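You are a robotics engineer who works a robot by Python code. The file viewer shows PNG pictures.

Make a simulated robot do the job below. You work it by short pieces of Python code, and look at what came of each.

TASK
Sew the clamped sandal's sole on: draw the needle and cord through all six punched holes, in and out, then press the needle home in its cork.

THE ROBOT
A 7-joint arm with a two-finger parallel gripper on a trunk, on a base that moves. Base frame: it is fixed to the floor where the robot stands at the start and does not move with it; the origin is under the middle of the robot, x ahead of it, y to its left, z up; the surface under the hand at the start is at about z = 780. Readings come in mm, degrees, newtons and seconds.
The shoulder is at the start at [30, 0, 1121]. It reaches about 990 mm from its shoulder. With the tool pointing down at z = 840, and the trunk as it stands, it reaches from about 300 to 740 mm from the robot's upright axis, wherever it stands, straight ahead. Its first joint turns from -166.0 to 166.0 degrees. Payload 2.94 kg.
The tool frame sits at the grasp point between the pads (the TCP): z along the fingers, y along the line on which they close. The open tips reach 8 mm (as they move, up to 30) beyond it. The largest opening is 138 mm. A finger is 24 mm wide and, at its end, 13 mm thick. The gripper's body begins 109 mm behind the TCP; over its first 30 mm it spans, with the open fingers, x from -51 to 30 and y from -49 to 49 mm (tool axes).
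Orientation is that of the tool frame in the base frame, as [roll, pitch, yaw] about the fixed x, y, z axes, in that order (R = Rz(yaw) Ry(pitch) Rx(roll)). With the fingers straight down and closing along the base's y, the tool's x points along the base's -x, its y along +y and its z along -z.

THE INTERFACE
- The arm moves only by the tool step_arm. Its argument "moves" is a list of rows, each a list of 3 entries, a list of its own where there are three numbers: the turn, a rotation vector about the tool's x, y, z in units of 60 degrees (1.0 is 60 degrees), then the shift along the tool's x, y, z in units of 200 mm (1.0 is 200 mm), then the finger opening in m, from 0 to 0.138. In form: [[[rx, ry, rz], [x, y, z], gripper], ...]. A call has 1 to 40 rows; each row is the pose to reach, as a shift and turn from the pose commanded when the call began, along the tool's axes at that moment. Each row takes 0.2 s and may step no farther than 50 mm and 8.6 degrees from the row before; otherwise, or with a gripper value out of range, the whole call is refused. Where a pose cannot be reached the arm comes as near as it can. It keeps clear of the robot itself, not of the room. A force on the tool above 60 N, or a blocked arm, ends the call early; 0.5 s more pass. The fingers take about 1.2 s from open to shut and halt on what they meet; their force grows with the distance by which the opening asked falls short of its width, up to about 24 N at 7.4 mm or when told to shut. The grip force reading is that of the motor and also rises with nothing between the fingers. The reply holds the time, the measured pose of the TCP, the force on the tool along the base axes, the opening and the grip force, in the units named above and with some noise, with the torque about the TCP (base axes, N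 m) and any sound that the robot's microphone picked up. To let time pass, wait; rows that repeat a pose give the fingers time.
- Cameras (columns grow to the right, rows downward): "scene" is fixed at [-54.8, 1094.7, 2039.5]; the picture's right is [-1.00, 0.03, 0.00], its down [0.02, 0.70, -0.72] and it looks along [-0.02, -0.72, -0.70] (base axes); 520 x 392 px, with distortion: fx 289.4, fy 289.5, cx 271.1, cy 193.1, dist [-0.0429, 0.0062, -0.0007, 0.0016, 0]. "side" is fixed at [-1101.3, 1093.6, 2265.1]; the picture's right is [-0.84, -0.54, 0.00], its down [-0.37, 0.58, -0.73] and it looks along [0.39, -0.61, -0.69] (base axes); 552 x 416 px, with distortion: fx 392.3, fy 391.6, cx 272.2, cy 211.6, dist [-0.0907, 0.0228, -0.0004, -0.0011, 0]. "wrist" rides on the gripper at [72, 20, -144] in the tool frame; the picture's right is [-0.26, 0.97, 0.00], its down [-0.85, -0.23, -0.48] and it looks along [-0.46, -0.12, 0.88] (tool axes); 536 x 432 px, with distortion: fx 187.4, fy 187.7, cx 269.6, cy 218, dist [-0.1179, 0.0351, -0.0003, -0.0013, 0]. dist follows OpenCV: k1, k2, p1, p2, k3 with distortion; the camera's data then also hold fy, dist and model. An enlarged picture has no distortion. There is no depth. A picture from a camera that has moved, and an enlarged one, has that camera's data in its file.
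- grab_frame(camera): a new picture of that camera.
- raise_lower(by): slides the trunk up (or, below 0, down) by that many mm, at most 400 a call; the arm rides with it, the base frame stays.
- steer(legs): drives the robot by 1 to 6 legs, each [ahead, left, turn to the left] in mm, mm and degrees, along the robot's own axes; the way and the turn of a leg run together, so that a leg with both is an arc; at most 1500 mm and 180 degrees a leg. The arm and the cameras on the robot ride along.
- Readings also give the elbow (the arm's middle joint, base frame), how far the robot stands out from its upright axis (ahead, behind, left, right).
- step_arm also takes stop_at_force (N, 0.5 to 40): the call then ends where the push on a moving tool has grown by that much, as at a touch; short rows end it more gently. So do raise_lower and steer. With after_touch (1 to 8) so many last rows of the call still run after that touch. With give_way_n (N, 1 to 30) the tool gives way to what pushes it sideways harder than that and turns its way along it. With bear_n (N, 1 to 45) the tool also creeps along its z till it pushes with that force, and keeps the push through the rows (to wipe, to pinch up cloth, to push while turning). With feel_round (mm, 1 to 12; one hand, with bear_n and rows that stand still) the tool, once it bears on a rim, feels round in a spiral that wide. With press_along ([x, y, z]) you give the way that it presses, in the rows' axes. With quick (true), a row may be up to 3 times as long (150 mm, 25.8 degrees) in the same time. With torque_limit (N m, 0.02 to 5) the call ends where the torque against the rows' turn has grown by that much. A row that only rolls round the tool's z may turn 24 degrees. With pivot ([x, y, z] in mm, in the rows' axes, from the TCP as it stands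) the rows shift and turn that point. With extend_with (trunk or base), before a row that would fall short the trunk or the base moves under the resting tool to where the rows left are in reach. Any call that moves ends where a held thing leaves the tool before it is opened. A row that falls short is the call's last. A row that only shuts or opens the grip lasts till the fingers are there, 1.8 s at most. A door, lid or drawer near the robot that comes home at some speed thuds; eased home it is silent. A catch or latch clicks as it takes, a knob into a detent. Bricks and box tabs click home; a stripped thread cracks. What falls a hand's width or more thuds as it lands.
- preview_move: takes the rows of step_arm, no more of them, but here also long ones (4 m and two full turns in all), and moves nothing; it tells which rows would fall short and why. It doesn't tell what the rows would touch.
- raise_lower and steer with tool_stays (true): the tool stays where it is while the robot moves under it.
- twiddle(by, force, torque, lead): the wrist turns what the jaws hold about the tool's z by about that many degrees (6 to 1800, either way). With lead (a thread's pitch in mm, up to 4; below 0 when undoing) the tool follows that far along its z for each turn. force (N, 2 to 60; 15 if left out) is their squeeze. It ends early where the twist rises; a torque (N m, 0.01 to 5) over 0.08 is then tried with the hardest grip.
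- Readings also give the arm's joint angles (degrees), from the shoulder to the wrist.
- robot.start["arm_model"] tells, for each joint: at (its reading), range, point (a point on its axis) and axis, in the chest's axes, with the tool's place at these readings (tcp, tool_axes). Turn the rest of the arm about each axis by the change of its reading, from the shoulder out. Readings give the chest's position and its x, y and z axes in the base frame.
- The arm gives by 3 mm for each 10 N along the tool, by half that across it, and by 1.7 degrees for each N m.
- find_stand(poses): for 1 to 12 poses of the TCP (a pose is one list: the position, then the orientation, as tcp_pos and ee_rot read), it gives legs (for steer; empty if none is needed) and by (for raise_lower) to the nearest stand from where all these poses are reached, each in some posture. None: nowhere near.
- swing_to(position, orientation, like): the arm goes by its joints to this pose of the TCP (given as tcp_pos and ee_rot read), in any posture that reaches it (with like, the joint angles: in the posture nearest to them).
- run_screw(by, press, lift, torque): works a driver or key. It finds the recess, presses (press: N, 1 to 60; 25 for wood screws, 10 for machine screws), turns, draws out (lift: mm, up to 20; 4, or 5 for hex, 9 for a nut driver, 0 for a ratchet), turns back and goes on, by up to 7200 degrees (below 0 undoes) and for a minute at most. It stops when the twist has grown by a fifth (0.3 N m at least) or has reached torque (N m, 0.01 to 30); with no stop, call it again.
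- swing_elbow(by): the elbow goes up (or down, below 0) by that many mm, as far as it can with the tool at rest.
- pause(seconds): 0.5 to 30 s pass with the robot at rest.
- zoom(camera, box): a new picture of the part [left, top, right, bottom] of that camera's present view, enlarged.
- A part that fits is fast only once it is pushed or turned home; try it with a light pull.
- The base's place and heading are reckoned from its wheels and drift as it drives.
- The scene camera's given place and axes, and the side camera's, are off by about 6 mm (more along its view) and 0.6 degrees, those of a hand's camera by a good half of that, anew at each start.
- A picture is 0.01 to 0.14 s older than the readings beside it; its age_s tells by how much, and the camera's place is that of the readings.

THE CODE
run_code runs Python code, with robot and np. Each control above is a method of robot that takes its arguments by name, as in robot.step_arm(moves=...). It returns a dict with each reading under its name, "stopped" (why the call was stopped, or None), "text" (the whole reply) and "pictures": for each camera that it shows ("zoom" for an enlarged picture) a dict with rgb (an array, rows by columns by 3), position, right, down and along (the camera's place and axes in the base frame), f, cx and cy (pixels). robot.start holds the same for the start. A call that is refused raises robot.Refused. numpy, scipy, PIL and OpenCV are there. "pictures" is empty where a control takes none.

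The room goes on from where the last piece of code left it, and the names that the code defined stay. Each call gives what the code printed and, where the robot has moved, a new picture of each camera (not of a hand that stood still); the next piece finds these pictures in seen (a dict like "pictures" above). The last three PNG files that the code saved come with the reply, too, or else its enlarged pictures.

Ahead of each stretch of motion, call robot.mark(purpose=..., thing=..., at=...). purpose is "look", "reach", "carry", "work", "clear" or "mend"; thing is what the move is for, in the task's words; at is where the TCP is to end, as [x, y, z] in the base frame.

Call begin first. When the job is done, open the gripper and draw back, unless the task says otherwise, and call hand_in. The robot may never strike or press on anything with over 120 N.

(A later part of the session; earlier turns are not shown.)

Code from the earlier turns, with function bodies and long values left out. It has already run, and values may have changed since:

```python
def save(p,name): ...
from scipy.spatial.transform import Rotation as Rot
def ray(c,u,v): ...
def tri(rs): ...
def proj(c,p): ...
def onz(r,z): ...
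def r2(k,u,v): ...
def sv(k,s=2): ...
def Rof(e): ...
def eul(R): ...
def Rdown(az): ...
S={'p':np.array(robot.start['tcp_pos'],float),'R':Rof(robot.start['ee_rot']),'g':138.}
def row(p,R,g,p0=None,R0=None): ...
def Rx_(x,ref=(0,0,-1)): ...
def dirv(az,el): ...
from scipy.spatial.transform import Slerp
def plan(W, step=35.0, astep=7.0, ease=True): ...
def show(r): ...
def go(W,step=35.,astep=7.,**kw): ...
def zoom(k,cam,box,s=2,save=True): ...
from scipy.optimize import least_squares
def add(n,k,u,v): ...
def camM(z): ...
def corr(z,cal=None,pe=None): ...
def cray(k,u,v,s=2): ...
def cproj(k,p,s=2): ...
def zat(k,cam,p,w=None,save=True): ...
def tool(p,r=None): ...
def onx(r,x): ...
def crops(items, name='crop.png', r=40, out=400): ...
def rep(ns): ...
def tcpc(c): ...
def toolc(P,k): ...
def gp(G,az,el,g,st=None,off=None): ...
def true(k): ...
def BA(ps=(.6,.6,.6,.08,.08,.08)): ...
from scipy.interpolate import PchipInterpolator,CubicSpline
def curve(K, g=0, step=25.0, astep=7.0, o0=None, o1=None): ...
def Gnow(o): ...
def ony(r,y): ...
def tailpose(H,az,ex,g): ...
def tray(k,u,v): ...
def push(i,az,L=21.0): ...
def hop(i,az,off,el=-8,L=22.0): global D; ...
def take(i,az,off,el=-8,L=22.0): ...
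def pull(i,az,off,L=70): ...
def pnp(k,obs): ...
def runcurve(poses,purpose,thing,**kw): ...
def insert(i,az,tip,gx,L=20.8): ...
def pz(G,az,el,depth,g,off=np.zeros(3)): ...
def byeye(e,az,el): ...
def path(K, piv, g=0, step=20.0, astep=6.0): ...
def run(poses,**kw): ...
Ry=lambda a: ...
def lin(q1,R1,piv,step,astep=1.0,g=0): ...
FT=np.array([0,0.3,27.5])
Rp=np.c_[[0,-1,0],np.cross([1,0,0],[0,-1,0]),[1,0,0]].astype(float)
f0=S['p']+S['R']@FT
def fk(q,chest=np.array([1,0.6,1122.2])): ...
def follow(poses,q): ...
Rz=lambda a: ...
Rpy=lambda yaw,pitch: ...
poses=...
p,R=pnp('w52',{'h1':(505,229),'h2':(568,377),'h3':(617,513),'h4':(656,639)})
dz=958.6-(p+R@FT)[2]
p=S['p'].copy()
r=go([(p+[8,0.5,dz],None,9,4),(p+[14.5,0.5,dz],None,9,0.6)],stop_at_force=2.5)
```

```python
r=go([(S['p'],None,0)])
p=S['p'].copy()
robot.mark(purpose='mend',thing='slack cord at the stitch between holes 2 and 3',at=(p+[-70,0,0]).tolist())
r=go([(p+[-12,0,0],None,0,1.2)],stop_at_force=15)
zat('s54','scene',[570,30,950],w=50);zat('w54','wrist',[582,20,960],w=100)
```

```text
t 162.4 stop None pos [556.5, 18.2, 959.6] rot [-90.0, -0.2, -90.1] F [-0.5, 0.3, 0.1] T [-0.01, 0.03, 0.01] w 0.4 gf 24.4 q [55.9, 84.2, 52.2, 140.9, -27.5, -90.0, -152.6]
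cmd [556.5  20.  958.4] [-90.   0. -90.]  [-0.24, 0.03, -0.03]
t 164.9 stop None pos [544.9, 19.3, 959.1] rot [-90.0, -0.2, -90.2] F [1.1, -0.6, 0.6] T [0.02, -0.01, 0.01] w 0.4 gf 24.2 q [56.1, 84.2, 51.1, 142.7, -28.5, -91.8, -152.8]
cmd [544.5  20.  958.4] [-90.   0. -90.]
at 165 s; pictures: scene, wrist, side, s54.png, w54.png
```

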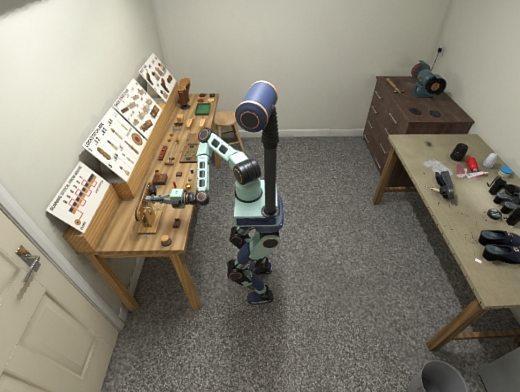

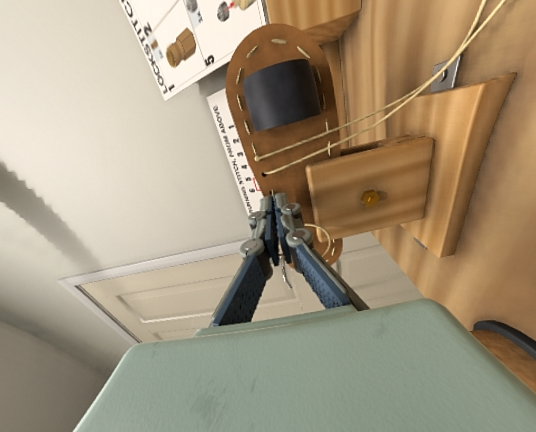

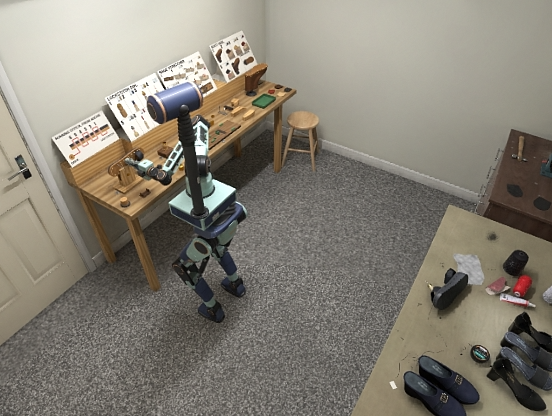

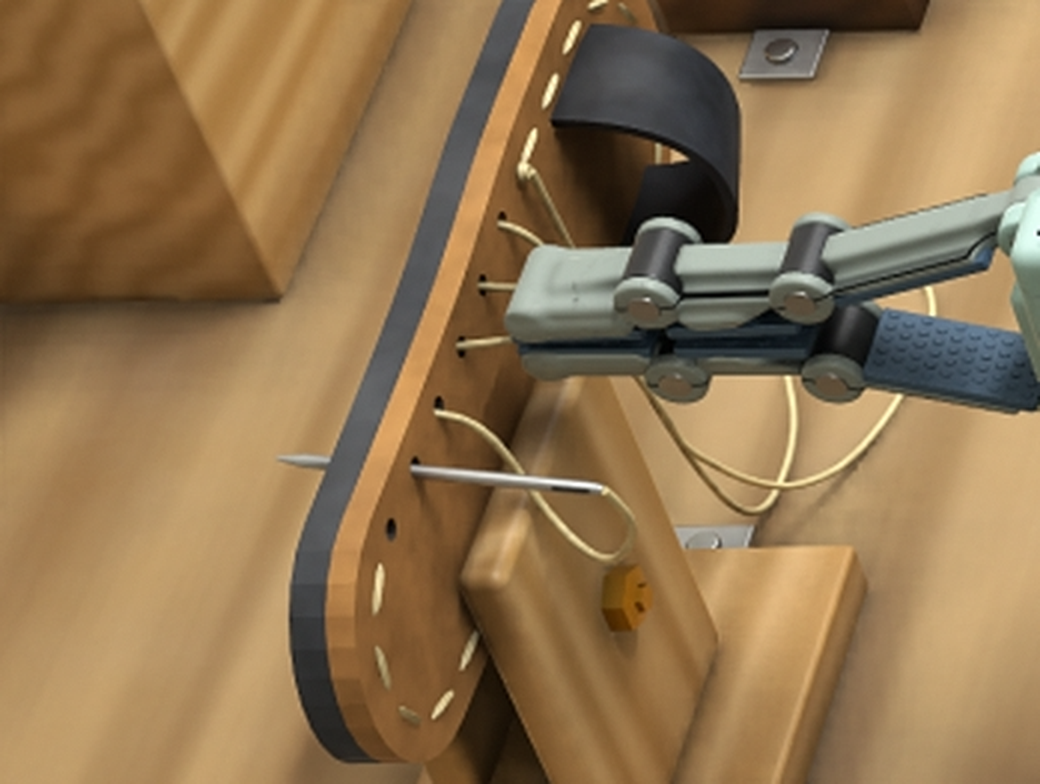

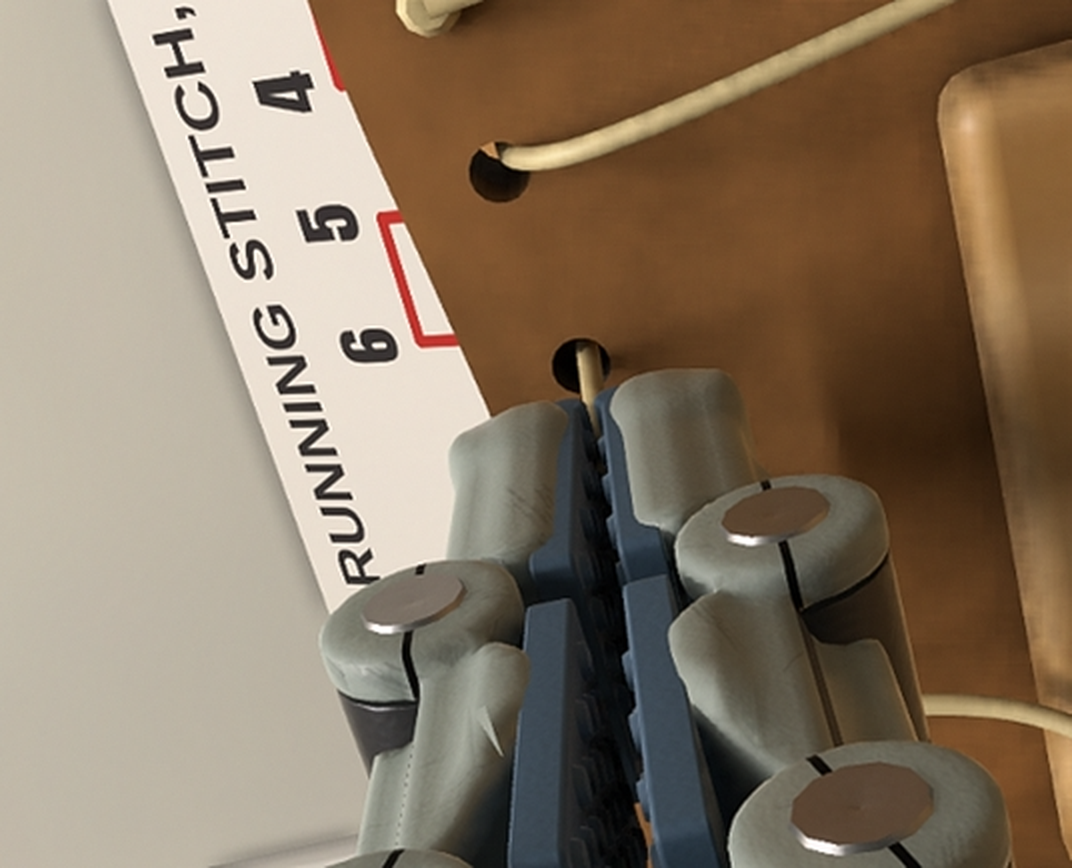

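```python
poses=path([([555,20,959],Rpy(18,3)),([524,22,960],Rpy(32,10))],FT,step=4,astep=2.5)
r=runcurve(poses,'mend','slack cord at the stitch between holes 2 and 3',stop_at_force=10)
zat('s55','scene',[560,30,930],w=70);zat('d55','side',[560,20,900],w=80)
```

```text
18 every row is in reach
t 170.0 stop None pos [502.8, 8.1, 965.3] rot [-99.9, -0.3, -58.1] F [1.3, -0.4, -0.1] T [0.03, -0.04, 0.02] w 0.9 gf 23.9 q [77.7, 60.8, 49.0, 141.5, -63.2, -43.7, -116.1]
cmd [501.1   7.7 965.1] [-100.    0.  -58.]
at 170 s; pictures: scene, wrist, side, s55.png, d55.png
```

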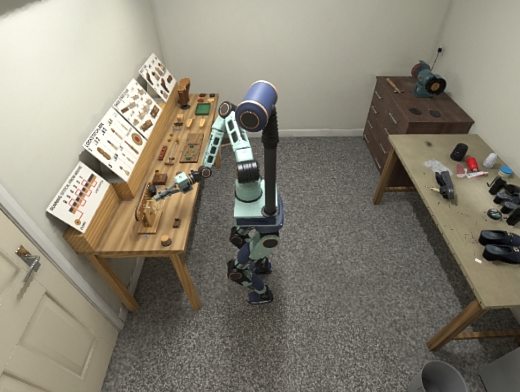

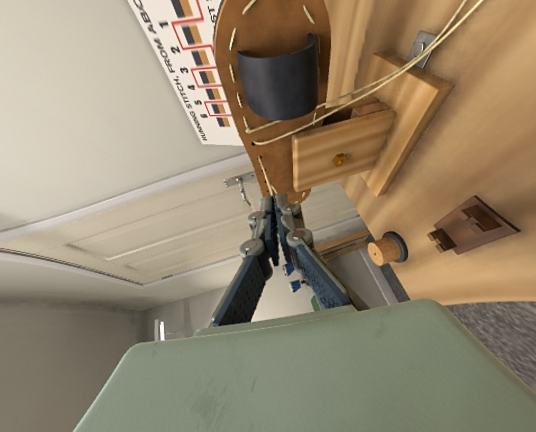

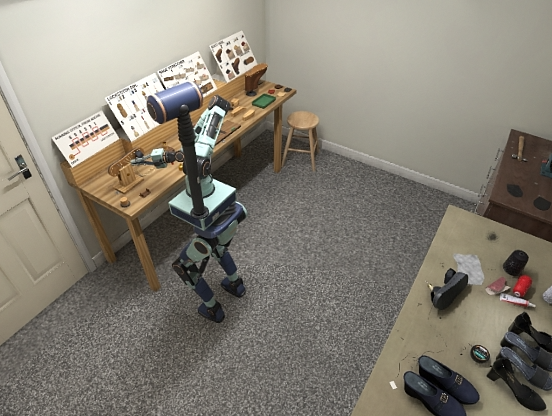

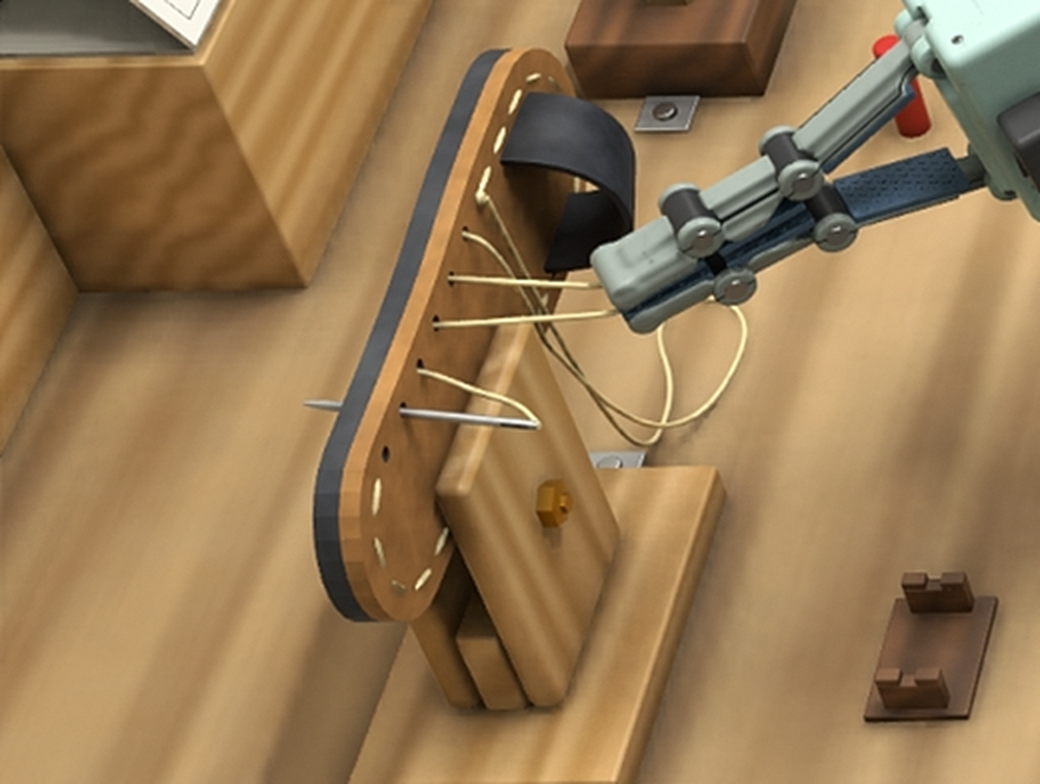

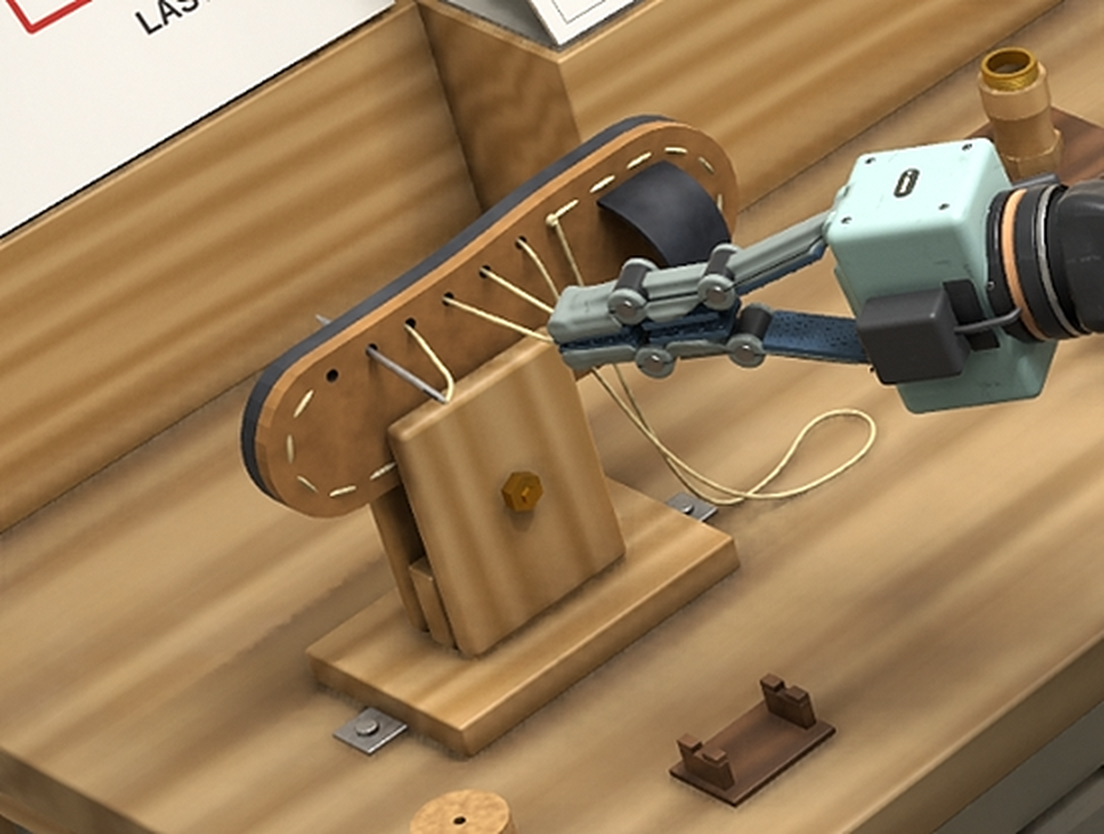

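```python
f0=S['p']+S['R']@FT;Rd=Rdown(180)
Rm=Slerp([0,1],Rot.from_matrix([S['R'],Rd]))
poses=[(S['p'].copy(),S['R'].copy(),11)]+path([(f0-16*S['R'][:,2],Rpy(35,14)),([530,10,988],Rm(0.5).as_matrix()),([570.5,10,976],Rd)],FT,g=11,step=14,astep=6.5)
for (q,e),ps in list(zip(follow(poses,S['r']['joint angles']),poses))[::3]: print(q,round(e,3),ps[0]+ps[1]@FT,fk(q)[2][3],fk(q)[2][5])
r=runcurve(poses,'mend','slack cord at hole 2')
zat('s56','scene',[560,30,930],w=70);zat('d56','side',[560,20,900],w=80);zat('w56','wrist',[570,20,950],w=150)
```

```text
[  77.9   61.3   48.6  141.5  -63.8  -43.6 -115.8] 0.0 [524.  22. 960.] [ 124.5 -313.4 1275.4] [ 273.9 -134.3 1012.2]
[  81.1   54.2   52.   144.3  -61.2  -38.6 -109. ] 0.0 [510.8  13.  964.9] [ 104.5 -296.1 1315.5] [ 265.2 -138.4 1045.3]
[  76.2   42.9   57.5  147.   -29.8  -43.7 -107.7] 0.173 [514.   11.3 973.7] [ 120.7 -243.4 1373.6] [ 276.4 -101.4 1092.1]
[ 70.8  28.9  66.4 147.   -0.6 -40.  -97.4] 0.205 [519.9  10.4 982.2] [ 121.8 -164.6 1430.9] [ 293.2  -45.5 1147.8]
[ 61.2  15.5  66.6 145.8  28.5 -26.1 -92.6] 0.0 [527.1  10.  987.5] [ 111.2  -80.1 1465.5] [ 298.6    7.4 1181. ]
[  35.     9.3   43.5  134.7   91.3  -14.8 -133.1] 0.0 [534.9  10.  987.8] [ 112.1  -27.5 1473.5] [ 350.5   34.8 1222.6]
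[  36.2   17.1   48.3  120.5  132.8  -31.6 -162.2] 0.0 [544.8  10.  986.3] [ 149.   -54.2 1459.6] [ 418.1   44.  1255.6]
[  33.7   27.7   48.5  104.7  143.5  -50.  -162.1] 0.0 [556.8  10.  982.7] [ 201.   -82.  1430.5] [ 493.4   35.5 1274.3]
[  29.9   37.4   46.    89.4  150.   -64.7 -158.8] 0.0 [568.9  10.  976.9] [ 249.2  -96.7 1393.7] [ 561.9   13.5 1276.3]
26 would fall short: row 6, 7, 8, 9, 10, 11, 12, 13, 14, 15, 16, 17, 18, 19, 20, 21, 22 (row 6: joint 4 at its end (1 is at the shoulder); short by 5.0 mm and 6.0 degrees; another posture of the arm reaches the last pose; with extend_with the robot looks for a place from which the rows are in reach)
Traceback (most recent call last):
  File "code74", line 5, in <module>
    r=runcurve(poses,'mend','slack cord at hole 2')
  File "code37", line 2, in runcurve
    pv=robot.preview_move(moves=[row(*q) for q in poses])['text'];print(len(poses),pv);assert pv.startswith('every')
                                                                                              ~~~~~~~~~~~~~^^^^^^^^^
AssertionError
at 171 s; pictures: scene, wrist, side
```

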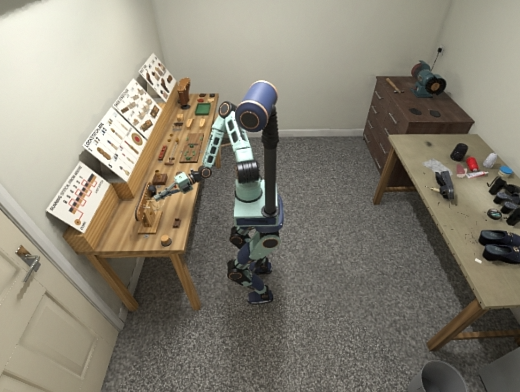

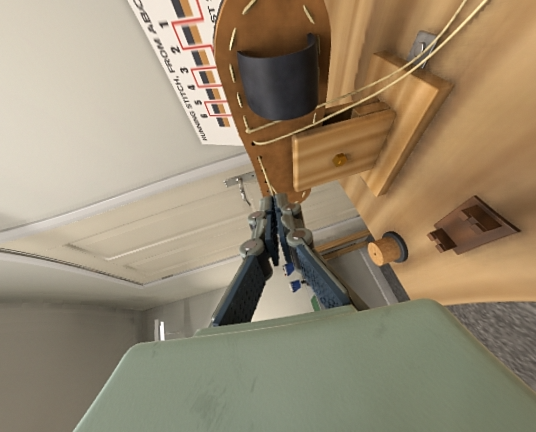

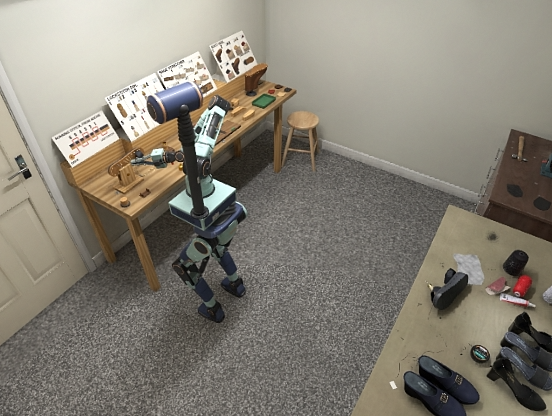

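```python
q0=np.array(S['r']['joint angles'])
pre=path([(f0-13*S['R'][:,2]+[0,0,2],Rpy(37,11))],FT,g=11,step=14)
q1=follow(pre,q0)[-1][0]
tgt=(np.array([570.5,10,985])-Rd@FT,Rd,11)
q2=follow([tgt],[10,28,12,95,-5,57,5])[-1][0];print(q1,q2)
for s in np.linspace(0,1,16):
    q=q1+(q2-q1)*s;p,R,pts,_=fk(q);print(q,p+R@FT,(R[:,2]*10).round(1),pts[5])
```

```text
[  82.1   59.9   50.3  139.1  -77.9  -38.3 -103.3] [ 7.5 31.1 12.  86.7 -6.9 63.   6. ]
[  82.1   59.9   50.3  139.1  -77.9  -38.3 -103.3] [513.1  15.2 964.3] [ 7.8  5.9 -1.9] [ 278.4 -161.7 1021.6]
[ 77.1  57.9  47.7 135.6 -73.2 -31.5 -96. ] [525.2   0.2 913.8] [ 7.5  5.5 -3.5] [ 299.6 -165.6 1020.3]
[ 72.1  56.   45.2 132.1 -68.5 -24.8 -88.7] [533.2 -18.7 871. ] [ 7.1  5.  -5. ] [ 321.7 -168.2 1021.3]
[ 67.1  54.1  42.6 128.6 -63.7 -18.  -81.4] [538.6 -40.1 836.9] [ 6.5  4.3 -6.3] [ 344.6 -169.4 1024.8]
[ 62.2  52.2  40.1 125.1 -59.  -11.3 -74.1] [542.6 -62.2 812.2] [ 5.8  3.6 -7.3] [ 368.1 -168.8 1031.1]
[ 57.2  50.3  37.5 121.6 -54.3  -4.5 -66.9] [546.2 -83.3 797. ] [ 5.1  2.8 -8.1] [ 392.2 -166.1 1040.1]
[ 52.2  48.3  35.  118.1 -49.5   2.2 -59.6] [ 549.9 -101.6  790.6] [ 4.5  2.  -8.7] [ 416.6 -161.  1052.1]
[ 47.2  46.4  32.4 114.6 -44.8   9.  -52.3] [ 554.2 -115.6  792.4] [ 3.8  1.3 -9.2] [ 440.8 -153.2 1067.1]
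[ 42.3  44.5  29.9 111.1 -40.   15.7 -45. ] [ 559.  -123.9  801.4] [ 3.2  0.6 -9.5] [ 464.5 -142.6 1085. ]
[ 37.3  42.6  27.3 107.6 -35.3  22.5 -37.7] [ 564.1 -125.7  816.4] [ 2.6  0.1 -9.7] [ 487.2 -128.9 1105.8]
[ 32.3  40.7  24.7 104.1 -30.6  29.2 -30.4] [ 569.1 -120.3  836.4] [ 2.  -0.3 -9.8] [ 508.3 -112.3 1129.5]
[ 27.4  38.7  22.2 100.6 -25.8  36.  -23.2] [ 573.4 -107.5  860.4] [ 1.5 -0.5 -9.9] [ 527.3  -92.6 1155.9]
[ 22.4  36.8  19.6  97.1 -21.1  42.7 -15.9] [576.5 -87.5 887.7] [ 1.1 -0.6 -9.9] [ 543.5  -70.3 1184.9]
[ 17.4  34.9  17.1  93.7 -16.4  49.5  -8.6] [577.6 -60.7 917.7] [  0.7  -0.5 -10. ] [ 556.4  -45.4 1216.1]
[ 12.4  33.   14.5  90.2 -11.6  56.2  -1.3] [575.9 -27.8 950.2] [  0.3  -0.3 -10. ] [ 565.6  -18.6 1249.4]
[ 7.5 31.1 12.  86.7 -6.9 63.   6. ] [570.5  10.  985. ] [  0.   0. -10.] [ 570.5    9.8 1284.5]
at 171 s; pictures: none, as the robot has not moved
```

```python
def jpath(qa,qb,Pf,n=22,w=np.array([1.5,1.5,1.5,1,1,1,.7])):
    ss=np.linspace(0,1,n+1)[1:-1]
    def f(x):
        Qs=np.vstack([qa,x.reshape(-1,7),qb]);r=[(np.diff(Qs,axis=0)*w).ravel()]
        for q,s in zip(Qs[1:-1],ss):
            p,R,_,_=fk(q);r.append((p+R@FT-Pf(s))*1.0)
        r.append(5*np.maximum(0,Qs[:,3]-143))
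        return np.concatenate(r)
    x=least_squares(f,np.array([qa+(qb-qa)*s for s in ss]).ravel(),max_nfev=25).x
    return np.vstack([x.reshape(-1,7),qb])
Pf=PchipInterpolator([0,.4,.8,1],[[513,15,964],[535,8,985],[565,10,992],[570.5,10,985]])
Qs=jpath(q1,q2,Pf,n=24)
ps=[(fk(q)[0],fk(q)[1],11) for q in Qs[:-1]]+[tgt,(tgt[0]+[0,0,-9],Rd,11)]
poses=[(S['p'].copy(),S['R'].copy(),11)]+pre+ps
fo=follow(poses,q0)
for i,((q,e),pz_) in enumerate(zip(fo,poses)):
    j=i-1-len(pre);print(q,round(e,3),pz_[0]+pz_[1]@FT,Qs[j] if 0<=j<len(Qs) else '',round(np.degrees(Rot.from_matrix(poses[max(i-1,0)][1].T@pz_[1]).magnitude()),1))
print(robot.preview_move(moves=[row(*q) for q in poses])['text'])
```

```text
[  77.9   61.3   48.6  141.5  -63.8  -43.6 -115.8] 0.0 [524.  22. 960.]  0.0
[  79.    60.9   49.   140.9  -67.1  -42.  -113. ] 0.0 [521.3  20.3 961.1]  1.3
[  81.2   60.2   49.9  139.7  -74.2  -39.2 -106.7] 0.0 [515.9  16.9 963.2]  2.5
[  82.    59.8   50.3  139.1  -77.9  -38.3 -103.3] 0.0 [513.1  15.2 964.3]  1.3
[ 82.   55.9  52.4 139.6 -75.6 -35.4 -99.8] 0.0 [515.   13.9 966.8] [ 80.2  54.   50.3 139.6 -75.6 -37.8 -98.7] 3.7
[ 81.9  51.9  54.6 140.1 -72.8 -32.6 -96.6] 0.0 [517.   12.8 969.6] [ 78.2  48.2  50.3 140.1 -73.3 -37.2 -94.2] 3.7
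[ 81.7  47.9  56.8 140.6 -69.4 -29.7 -93.9] 0.0 [519.2  11.7 972.2] [ 76.1  42.5  50.2 140.6 -70.8 -36.2 -89.6] 3.8
[ 81.2  43.7  58.9 140.9 -65.4 -27.  -91.6] 0.0 [521.4  10.8 974.6] [ 73.8  36.9  50.  140.9 -68.3 -34.8 -85. ] 3.9
[ 80.4  39.3  60.8 141.2 -60.9 -24.4 -89.5] 0.0 [523.8  10.  976.9] [ 71.2  31.6  49.7 141.2 -65.7 -32.9 -80.5] 4.0
[ 79.1  34.6  62.4 141.3 -55.8 -21.8 -87.5] 0.0 [526.2   9.3 978.9] [ 68.3  26.5  49.3 141.3 -63.  -30.5 -75.9] 4.2
[ 77.2  29.8  63.4 141.1 -50.3 -19.3 -85.3] 0.0 [528.8   8.7 980.7] [ 65.1  21.9  48.8 141.1 -60.1 -27.2 -71.4] 4.5
[ 74.5  25.   63.7 140.7 -44.6 -16.4 -83. ] 0.0 [531.4   8.3 982.3] [ 61.5  17.9  48.2 140.7 -57.1 -23.2 -66.8] 4.7
[ 70.8  20.5  62.9 139.8 -38.6 -13.1 -80.6] 0.0 [534.    8.1 983.7] [ 57.6  14.8  47.5 139.8 -53.9 -18.4 -62.3] 5.1
[ 65.7  16.7  60.5 138.5 -32.2  -9.4 -78.2] 0.0 [536.6   8.  984.9] [ 53.5  12.5  46.6 138.5 -50.5 -12.9 -57.7] 5.5
[ 58.3  13.5  55.5 136.7 -25.3  -5.3 -76.1] 0.0 [539.6   8.1 986.1] [ 49.4  11.2  45.5 136.7 -47.1  -7.1 -53.2] 6.0
[ 47.1  11.   46.2 134.4 -18.6  -0.8 -73.7] 0.0 [542.9   8.3 987.2] [ 45.3  10.7  44.2 134.4 -43.5  -1.1 -48.6] 6.6
[ 32.1   9.6  32.6 131.6 -14.5   3.9 -68.7] 0.0 [546.4   8.5 988.3] [ 41.3  10.9  42.6 131.5 -40.    4.9 -44.1] 7.1
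[ 19.7   9.6  21.3 128.3 -14.5   9.1 -60. ] 0.0 [550.    8.8 989.3] [ 37.5  11.6  40.8 128.3 -36.5  10.8 -39.5] 7.6
[ 13.4  10.6  16.1 124.8 -15.2  14.7 -51. ] 0.0 [553.6   9.1 990.2] [ 33.9  12.7  38.6 124.8 -33.   16.6 -35. ] 7.9
[ 10.2  12.   13.7 120.9 -14.7  20.3 -43.5] 0.0 [556.9   9.4 990.9] [ 30.4  14.1  36.3 120.9 -29.7  22.3 -30.4] 8.2
[  8.3  13.7  12.2 116.9 -13.5  25.9 -36.9] 0.0 [560.    9.7 991.4] [ 27.1  15.7  33.8 116.9 -26.5  27.8 -25.9] 8.3
[  6.8  15.6  11.  112.7 -11.9  31.5 -30.8] 0.0 [562.6   9.9 991.8] [ 24.   17.5  31.  112.7 -23.3  33.2 -21.3] 8.3
[  5.7  17.7   9.9 108.5 -10.2  37.1 -25. ] 0.0 [564.7  10.  991.9] [ 21.   19.4  28.2 108.5 -20.3  38.5 -16.8] 8.3
[  4.8  20.    8.8 104.2  -8.4  42.5 -19.4] 0.0 [566.3  10.  991.7] [ 18.1  21.4  25.1 104.2 -17.5  43.6 -12.2] 8.2
[  4.   22.5   7.6  99.8  -6.7  47.8 -13.8] 0.0 [567.7  10.  990.7] [ 15.3  23.6  22.   99.8 -14.7  48.6  -7.7] 8.1
[ 3.3 25.1  6.5 95.4 -5.1 52.9 -8.3] 0.0 [568.9  10.  989.1] [ 12.6  26.   18.7  95.4 -12.   53.5  -3.1] 7.9
[ 2.6 27.9  5.3 91.  -3.6 57.9 -2.8] 0.0 [569.9  10.  987.1] [10.  28.5 15.4 91.  -9.4 58.3  1.4] 7.7
[ 1.9 30.7  4.  86.7 -2.3 62.7  2.7] 0.0 [570.5  10.  985. ] [ 7.5 31.1 12.  86.7 -6.9 63.   6. ] 7.5
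[ 1.9 31.2  4.  87.3 -2.4 61.5  2.7] 0.0 [570.5  10.  976. ]  0.0
every row is in reach
at 171 s; pictures: scene, wrist, side
```

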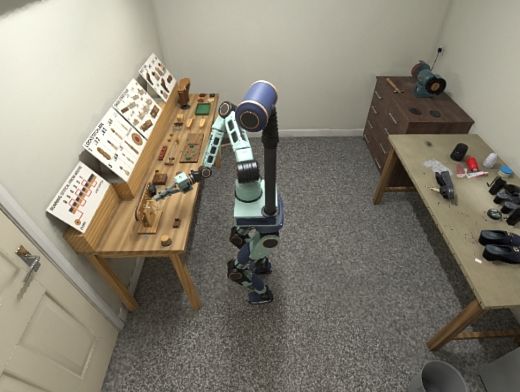

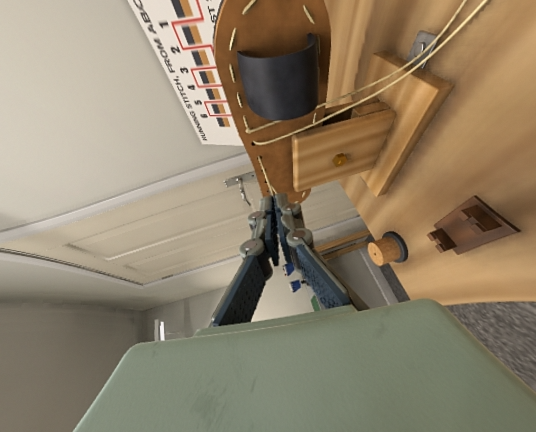

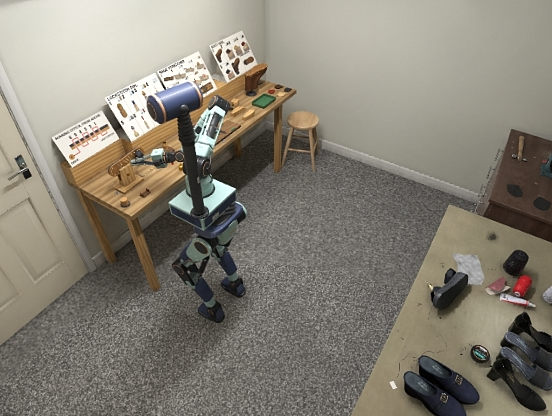

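```python
r=runcurve(poses,'mend','slack cord at hole 2')
zat('s56','scene',[560,30,930],w=70);zat('d56','side',[560,20,900],w=80);zat('w56','wrist',[570,20,950],w=150)
```

```text
29 every row is in reach
t 177.1 stop None pos [571.2, 9.8, 1003.9] rot [-179.7, 0.2, 180.0] F [-1.1, -0.3, 1.4] T [0.01, 0.01, 0.01] w 11.0 gf 0.0 q [4.5, 31.3, 7.8, 86.8, -4.8, 62.0, 4.6]
cmd [ 570.5    9.7 1003.5] [180.   0. 180.]
at 177 s; pictures: scene, wrist, side, s56.png, d56.png, w56.png
```

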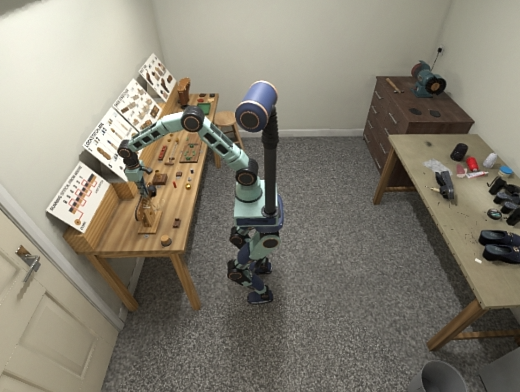

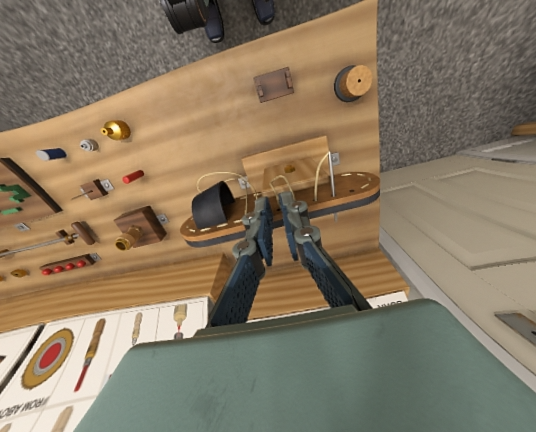

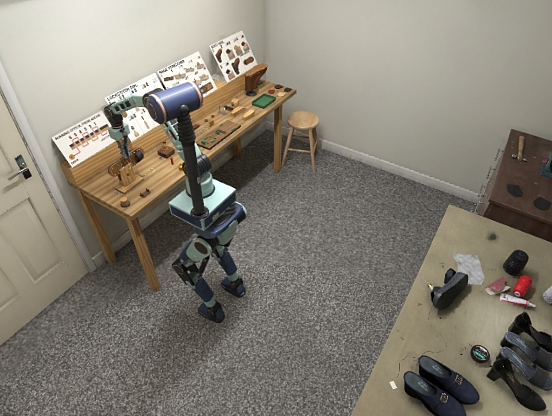

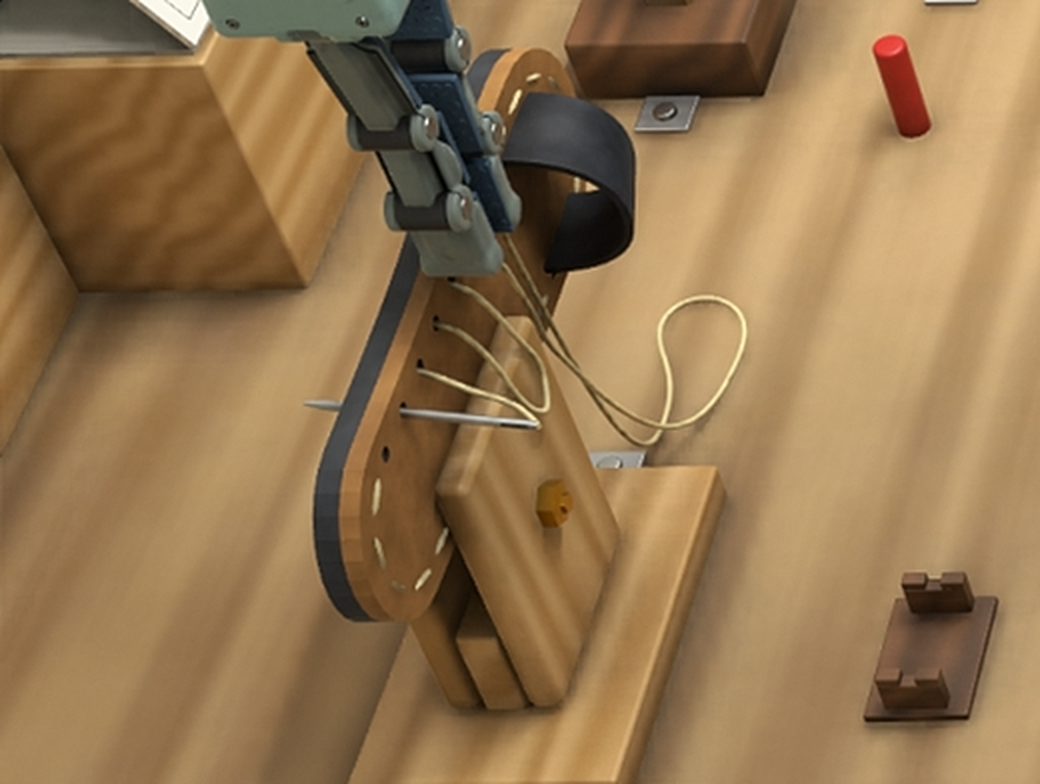

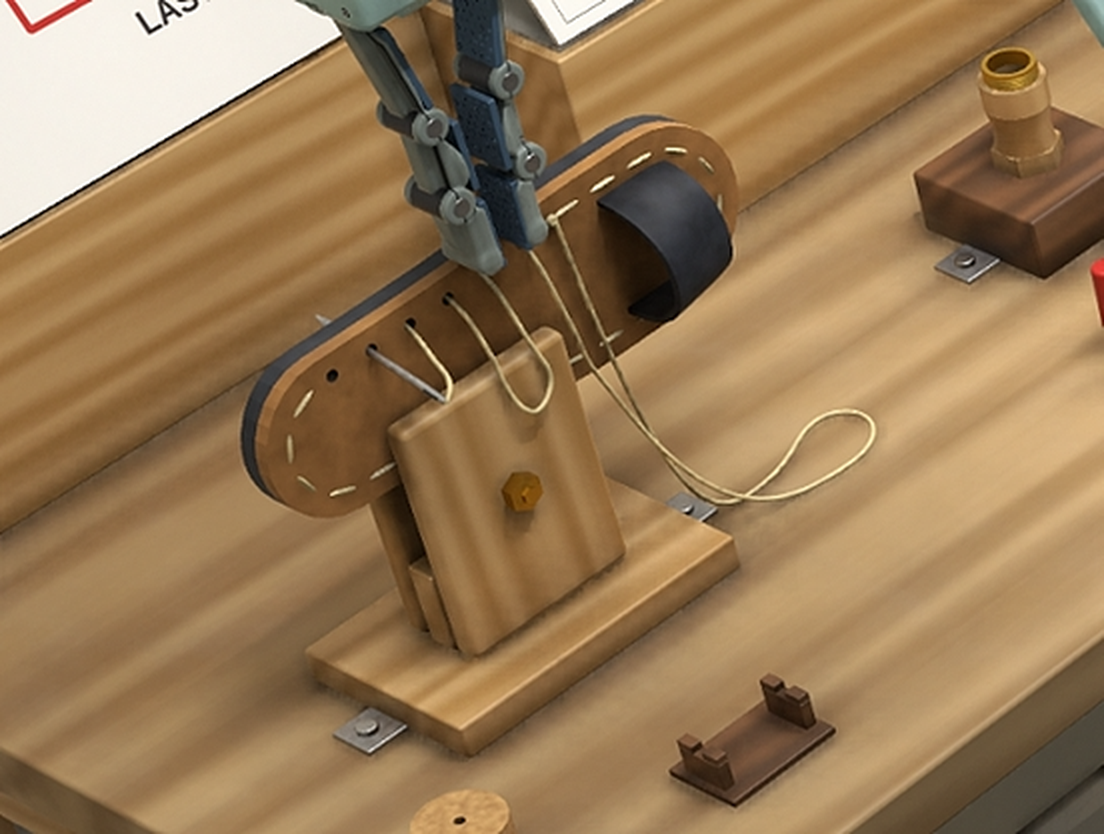

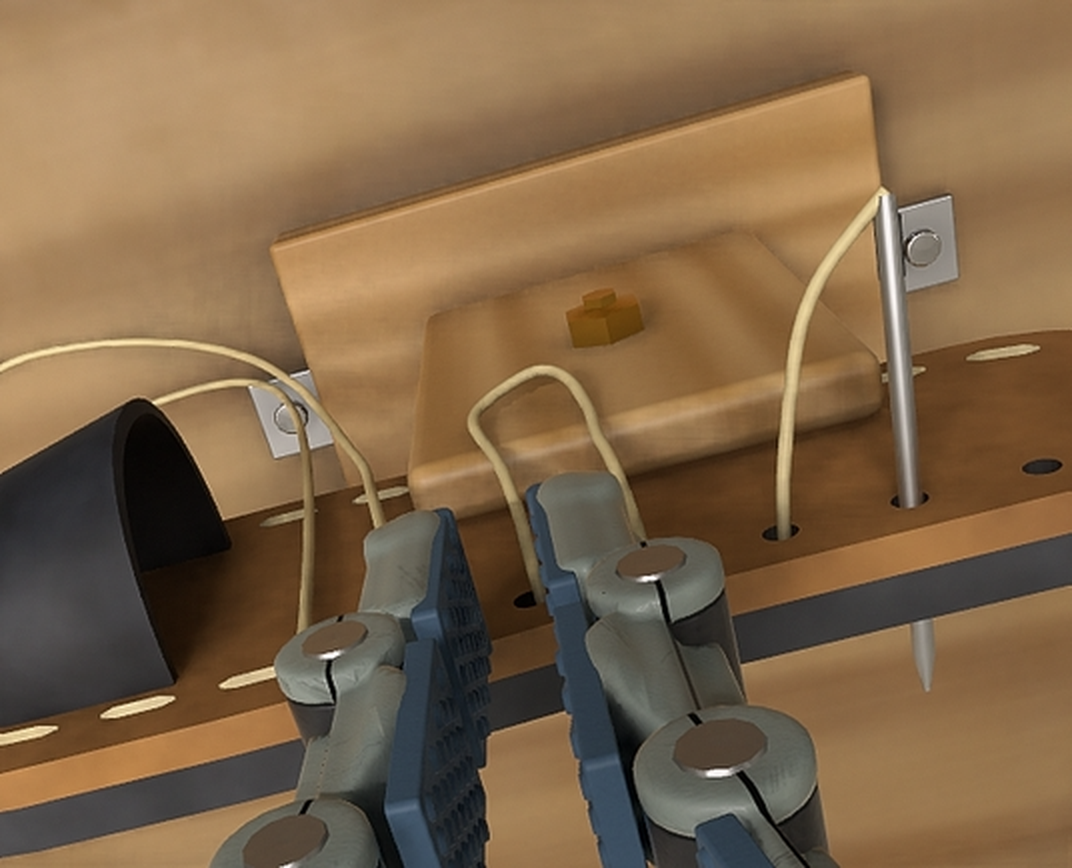

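```python
p,R=pnp('w56',{'h4':(780,533),'h5':(910,500),'h6':(1042,466),'boltL':(923,246)})
offd=p-S['p']
def ft(P,R,g,st=None):
    w=(np.array(P,float)-offd-R@FT,R,g);return w+(st,) if st else w
def pinch2():
    robot.mark(purpose='mend',thing='slack cord at hole 2',at=ft([571.3,10.8,949],Rd,11)[0].tolist())
    r=go([ft([571.3,10.8,949],Rd,10,5)],stop_at_force=4);assert not r['stopped']
    return go([(S['p'],None,0)])
pinch2()
zat('w57','wrist',[570,20,950],w=150)
w=ft([475,16,958],Rd,0,5)
robot.mark(purpose='mend',thing='slack cord through holes 1 and 2',at=w[0].tolist())
r=go([w],stop_at_force=8)
zat('s58','scene',[540,30,930],w=75);zat('d58','side',[550,20,900],w=80)
```

```text
res [ 0.  -0.9 -0.3 -0.7  0.5  0.1 -0.1  1.2] true-cmd [ 0.2 -0.2  0.1] [-179.8    0.2  179.8]
t 178.7 stop None pos [573.3, 10.0, 976.5] rot [-179.7, 0.3, -179.9] F [-0.5, -0.6, -0.3] T [-0.01, 0.0, 0.0] w 11.0 gf 0.1 q [4.2, 33.2, 7.6, 88.5, -5.1, 58.3, 4.8]
cmd [571.1  10.7 976.4] [180.   0. 180.]  
t 179.2 stop None pos [573.3, 10.0, 976.4] rot [-179.7, 0.3, -179.9] F [0.4, 0.1, -0.3] T [-0.02, -0.01, -0.02] w 0.0 gf 23.6 q [4.2, 33.2, 7.6, 88.5, -5.1, 58.3, 4.8]
cmd [571.1  10.7 976.4] [180.   0. 180.]  [-0.07, -0.07, 0.34]
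t 183.7 stop None pos [475.6, 15.2, 984.7] rot [-179.7, 0.3, -179.9] F [0.4, 0.0, 0.7] T [-0.02, -0.01, 0.01] w 0.0 gf 23.5 q [4.7, 19.1, 8.1, 109.6, -3.7, 51.2, 5.3]
cmd [474.8  15.9 985.4] [180.   0. 180.]
at 184 s; pictures: scene, wrist, side, w57.png, s58.png, d58.png
```

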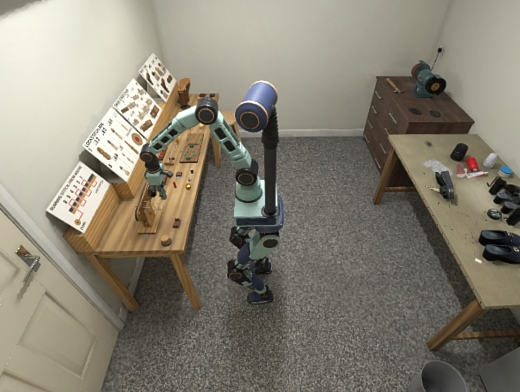

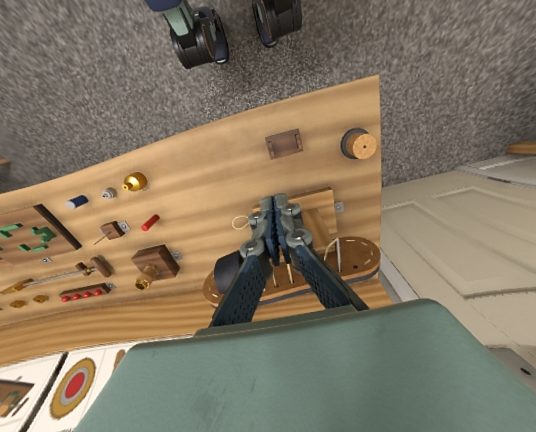

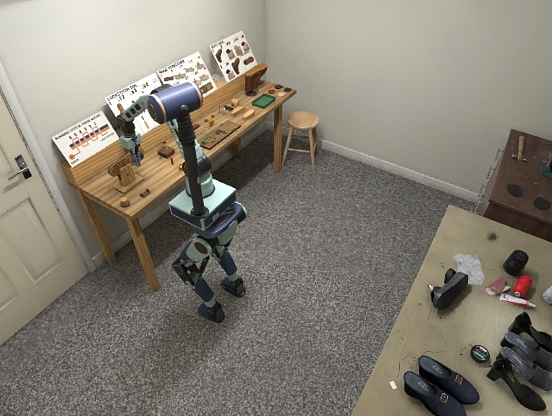

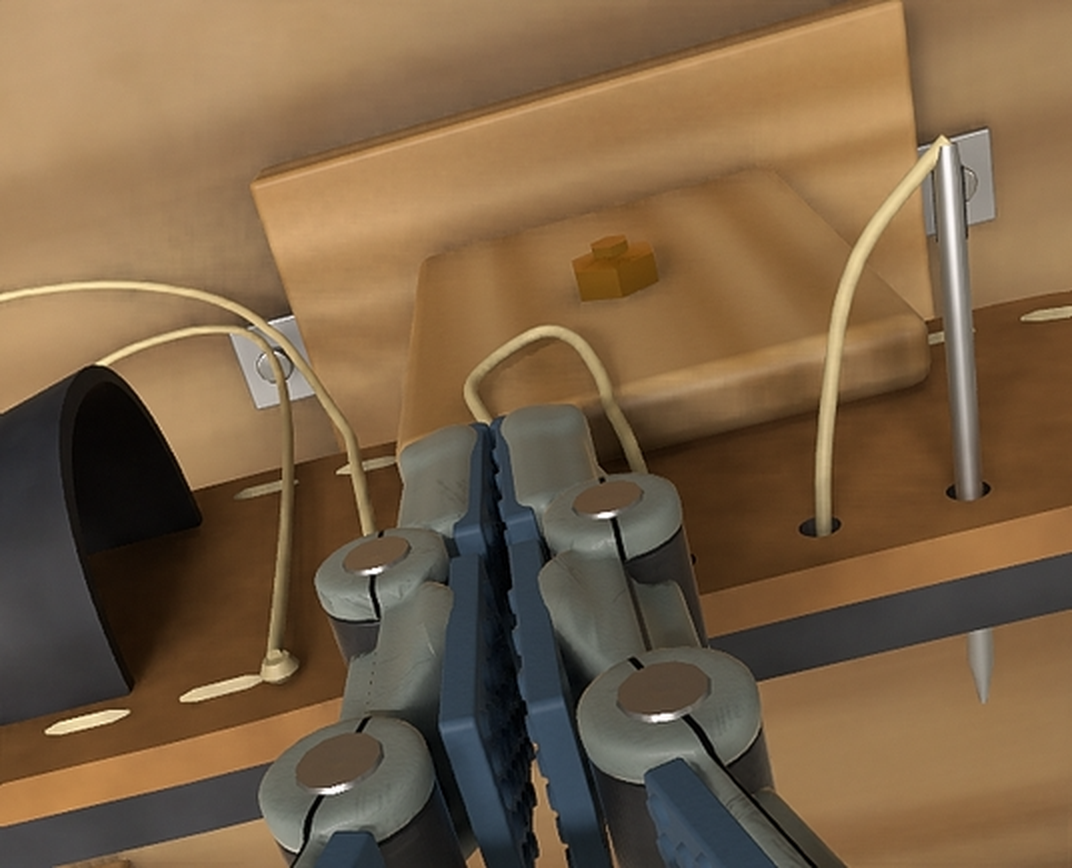

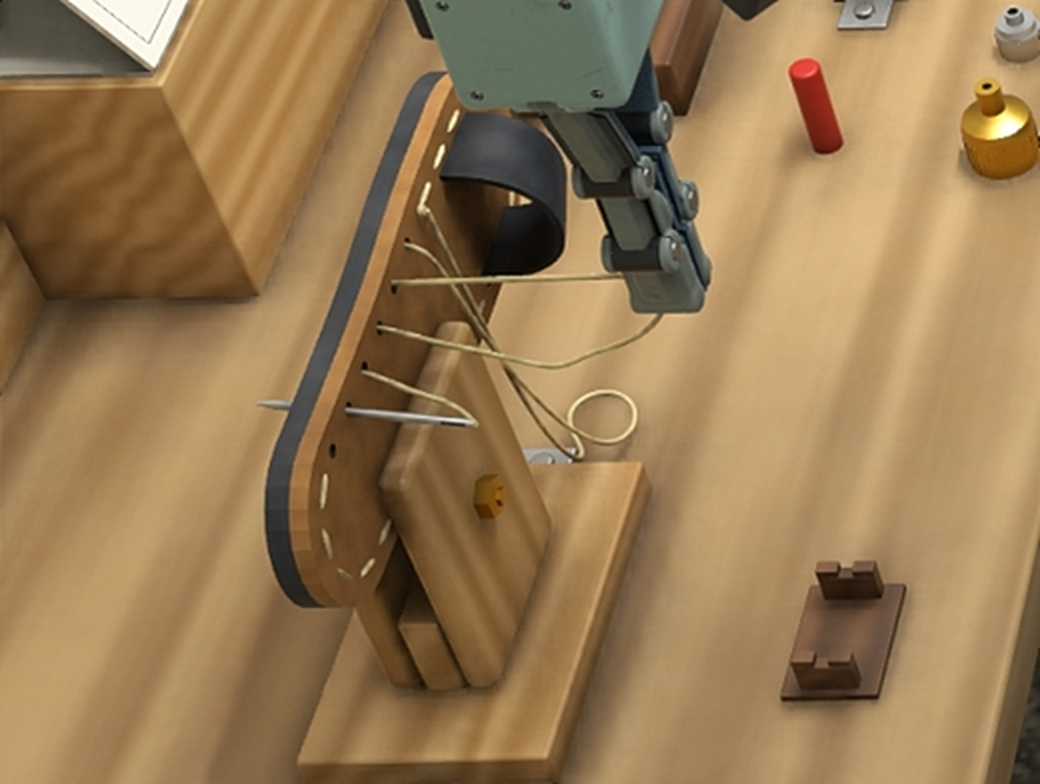

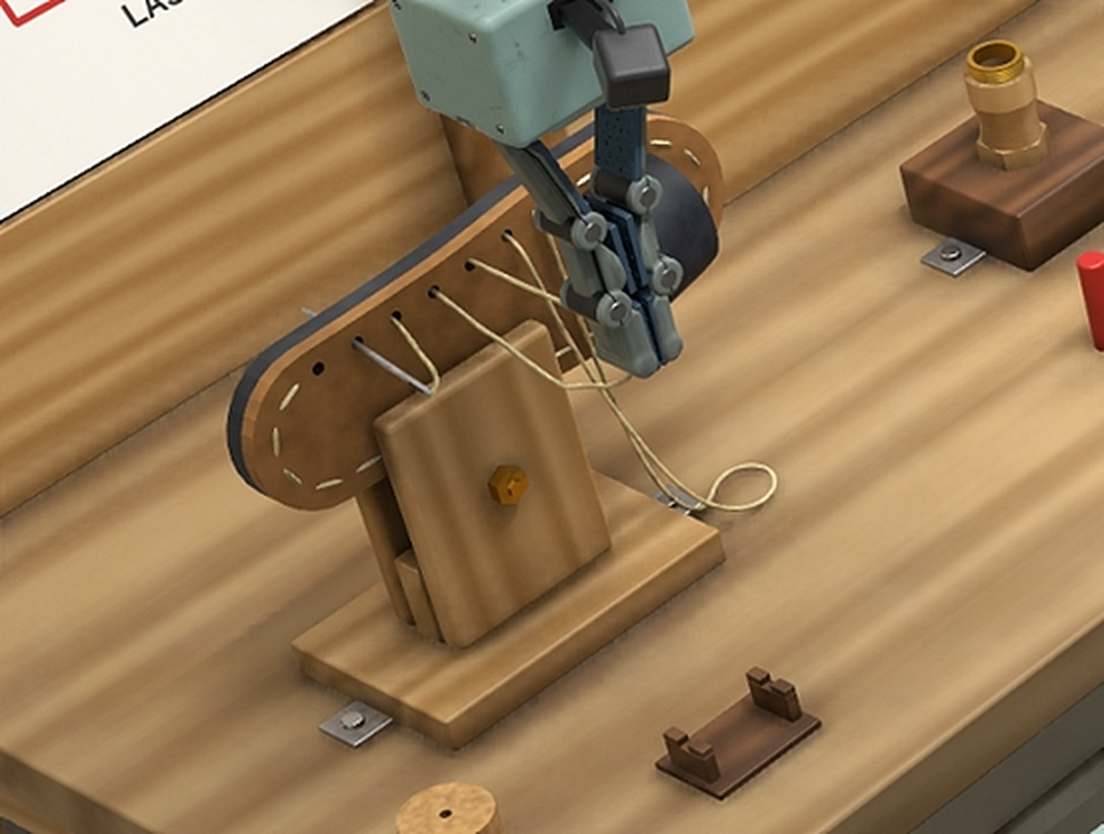

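```python
r=go([ft([470,16,957],Rd,0,5)],stop_at_force=8)
def back2():
    f=S['p']+S['R']@FT
    poses=[(S['p'].copy(),S['R'].copy(),11)]+path([(f+[8,0,24],S['R']),(np.array([558,10.8,984])-offd,Rd),(np.array([570,10.8,975])-offd,Rd)],FT,g=11,step=25)
    return runcurve(poses,'mend','slack cord at hole 2')
back2()
zat('s59','scene',[560,30,900],w=75);zat('d59','side',[560,20,900],w=80);zat('w59','wrist',[570,20,950],w=150)
```

```text
t 185.0 stop None pos [472.0, 16.4, 983.9] rot [-179.7, 0.3, -179.9] F [0.3, -0.6, -1.0] T [0.02, -0.02, 0.02] w 0.0 gf 23.9 q [4.7, 18.6, 8.1, 110.6, -3.6, 50.7, 5.3]
cmd [469.8  15.9 984.4] [180.   0. 180.]  
8 every row is in reach
t 187.2 stop None pos [571.6, 9.5, 1002.1] rot [-179.8, -0.1, 179.9] F [0.6, 0.3, -0.4] T [-0.03, 0.02, 0.04] w 10.8 gf 0.1 q [4.0, 31.6, 7.3, 86.7, -4.5, 62.1, 4.4]
cmd [ 569.8   10.7 1002.4] [180.   0. 180.]
at 187 s; pictures: scene, wrist, side, s59.png, d59.png, w59.png
```

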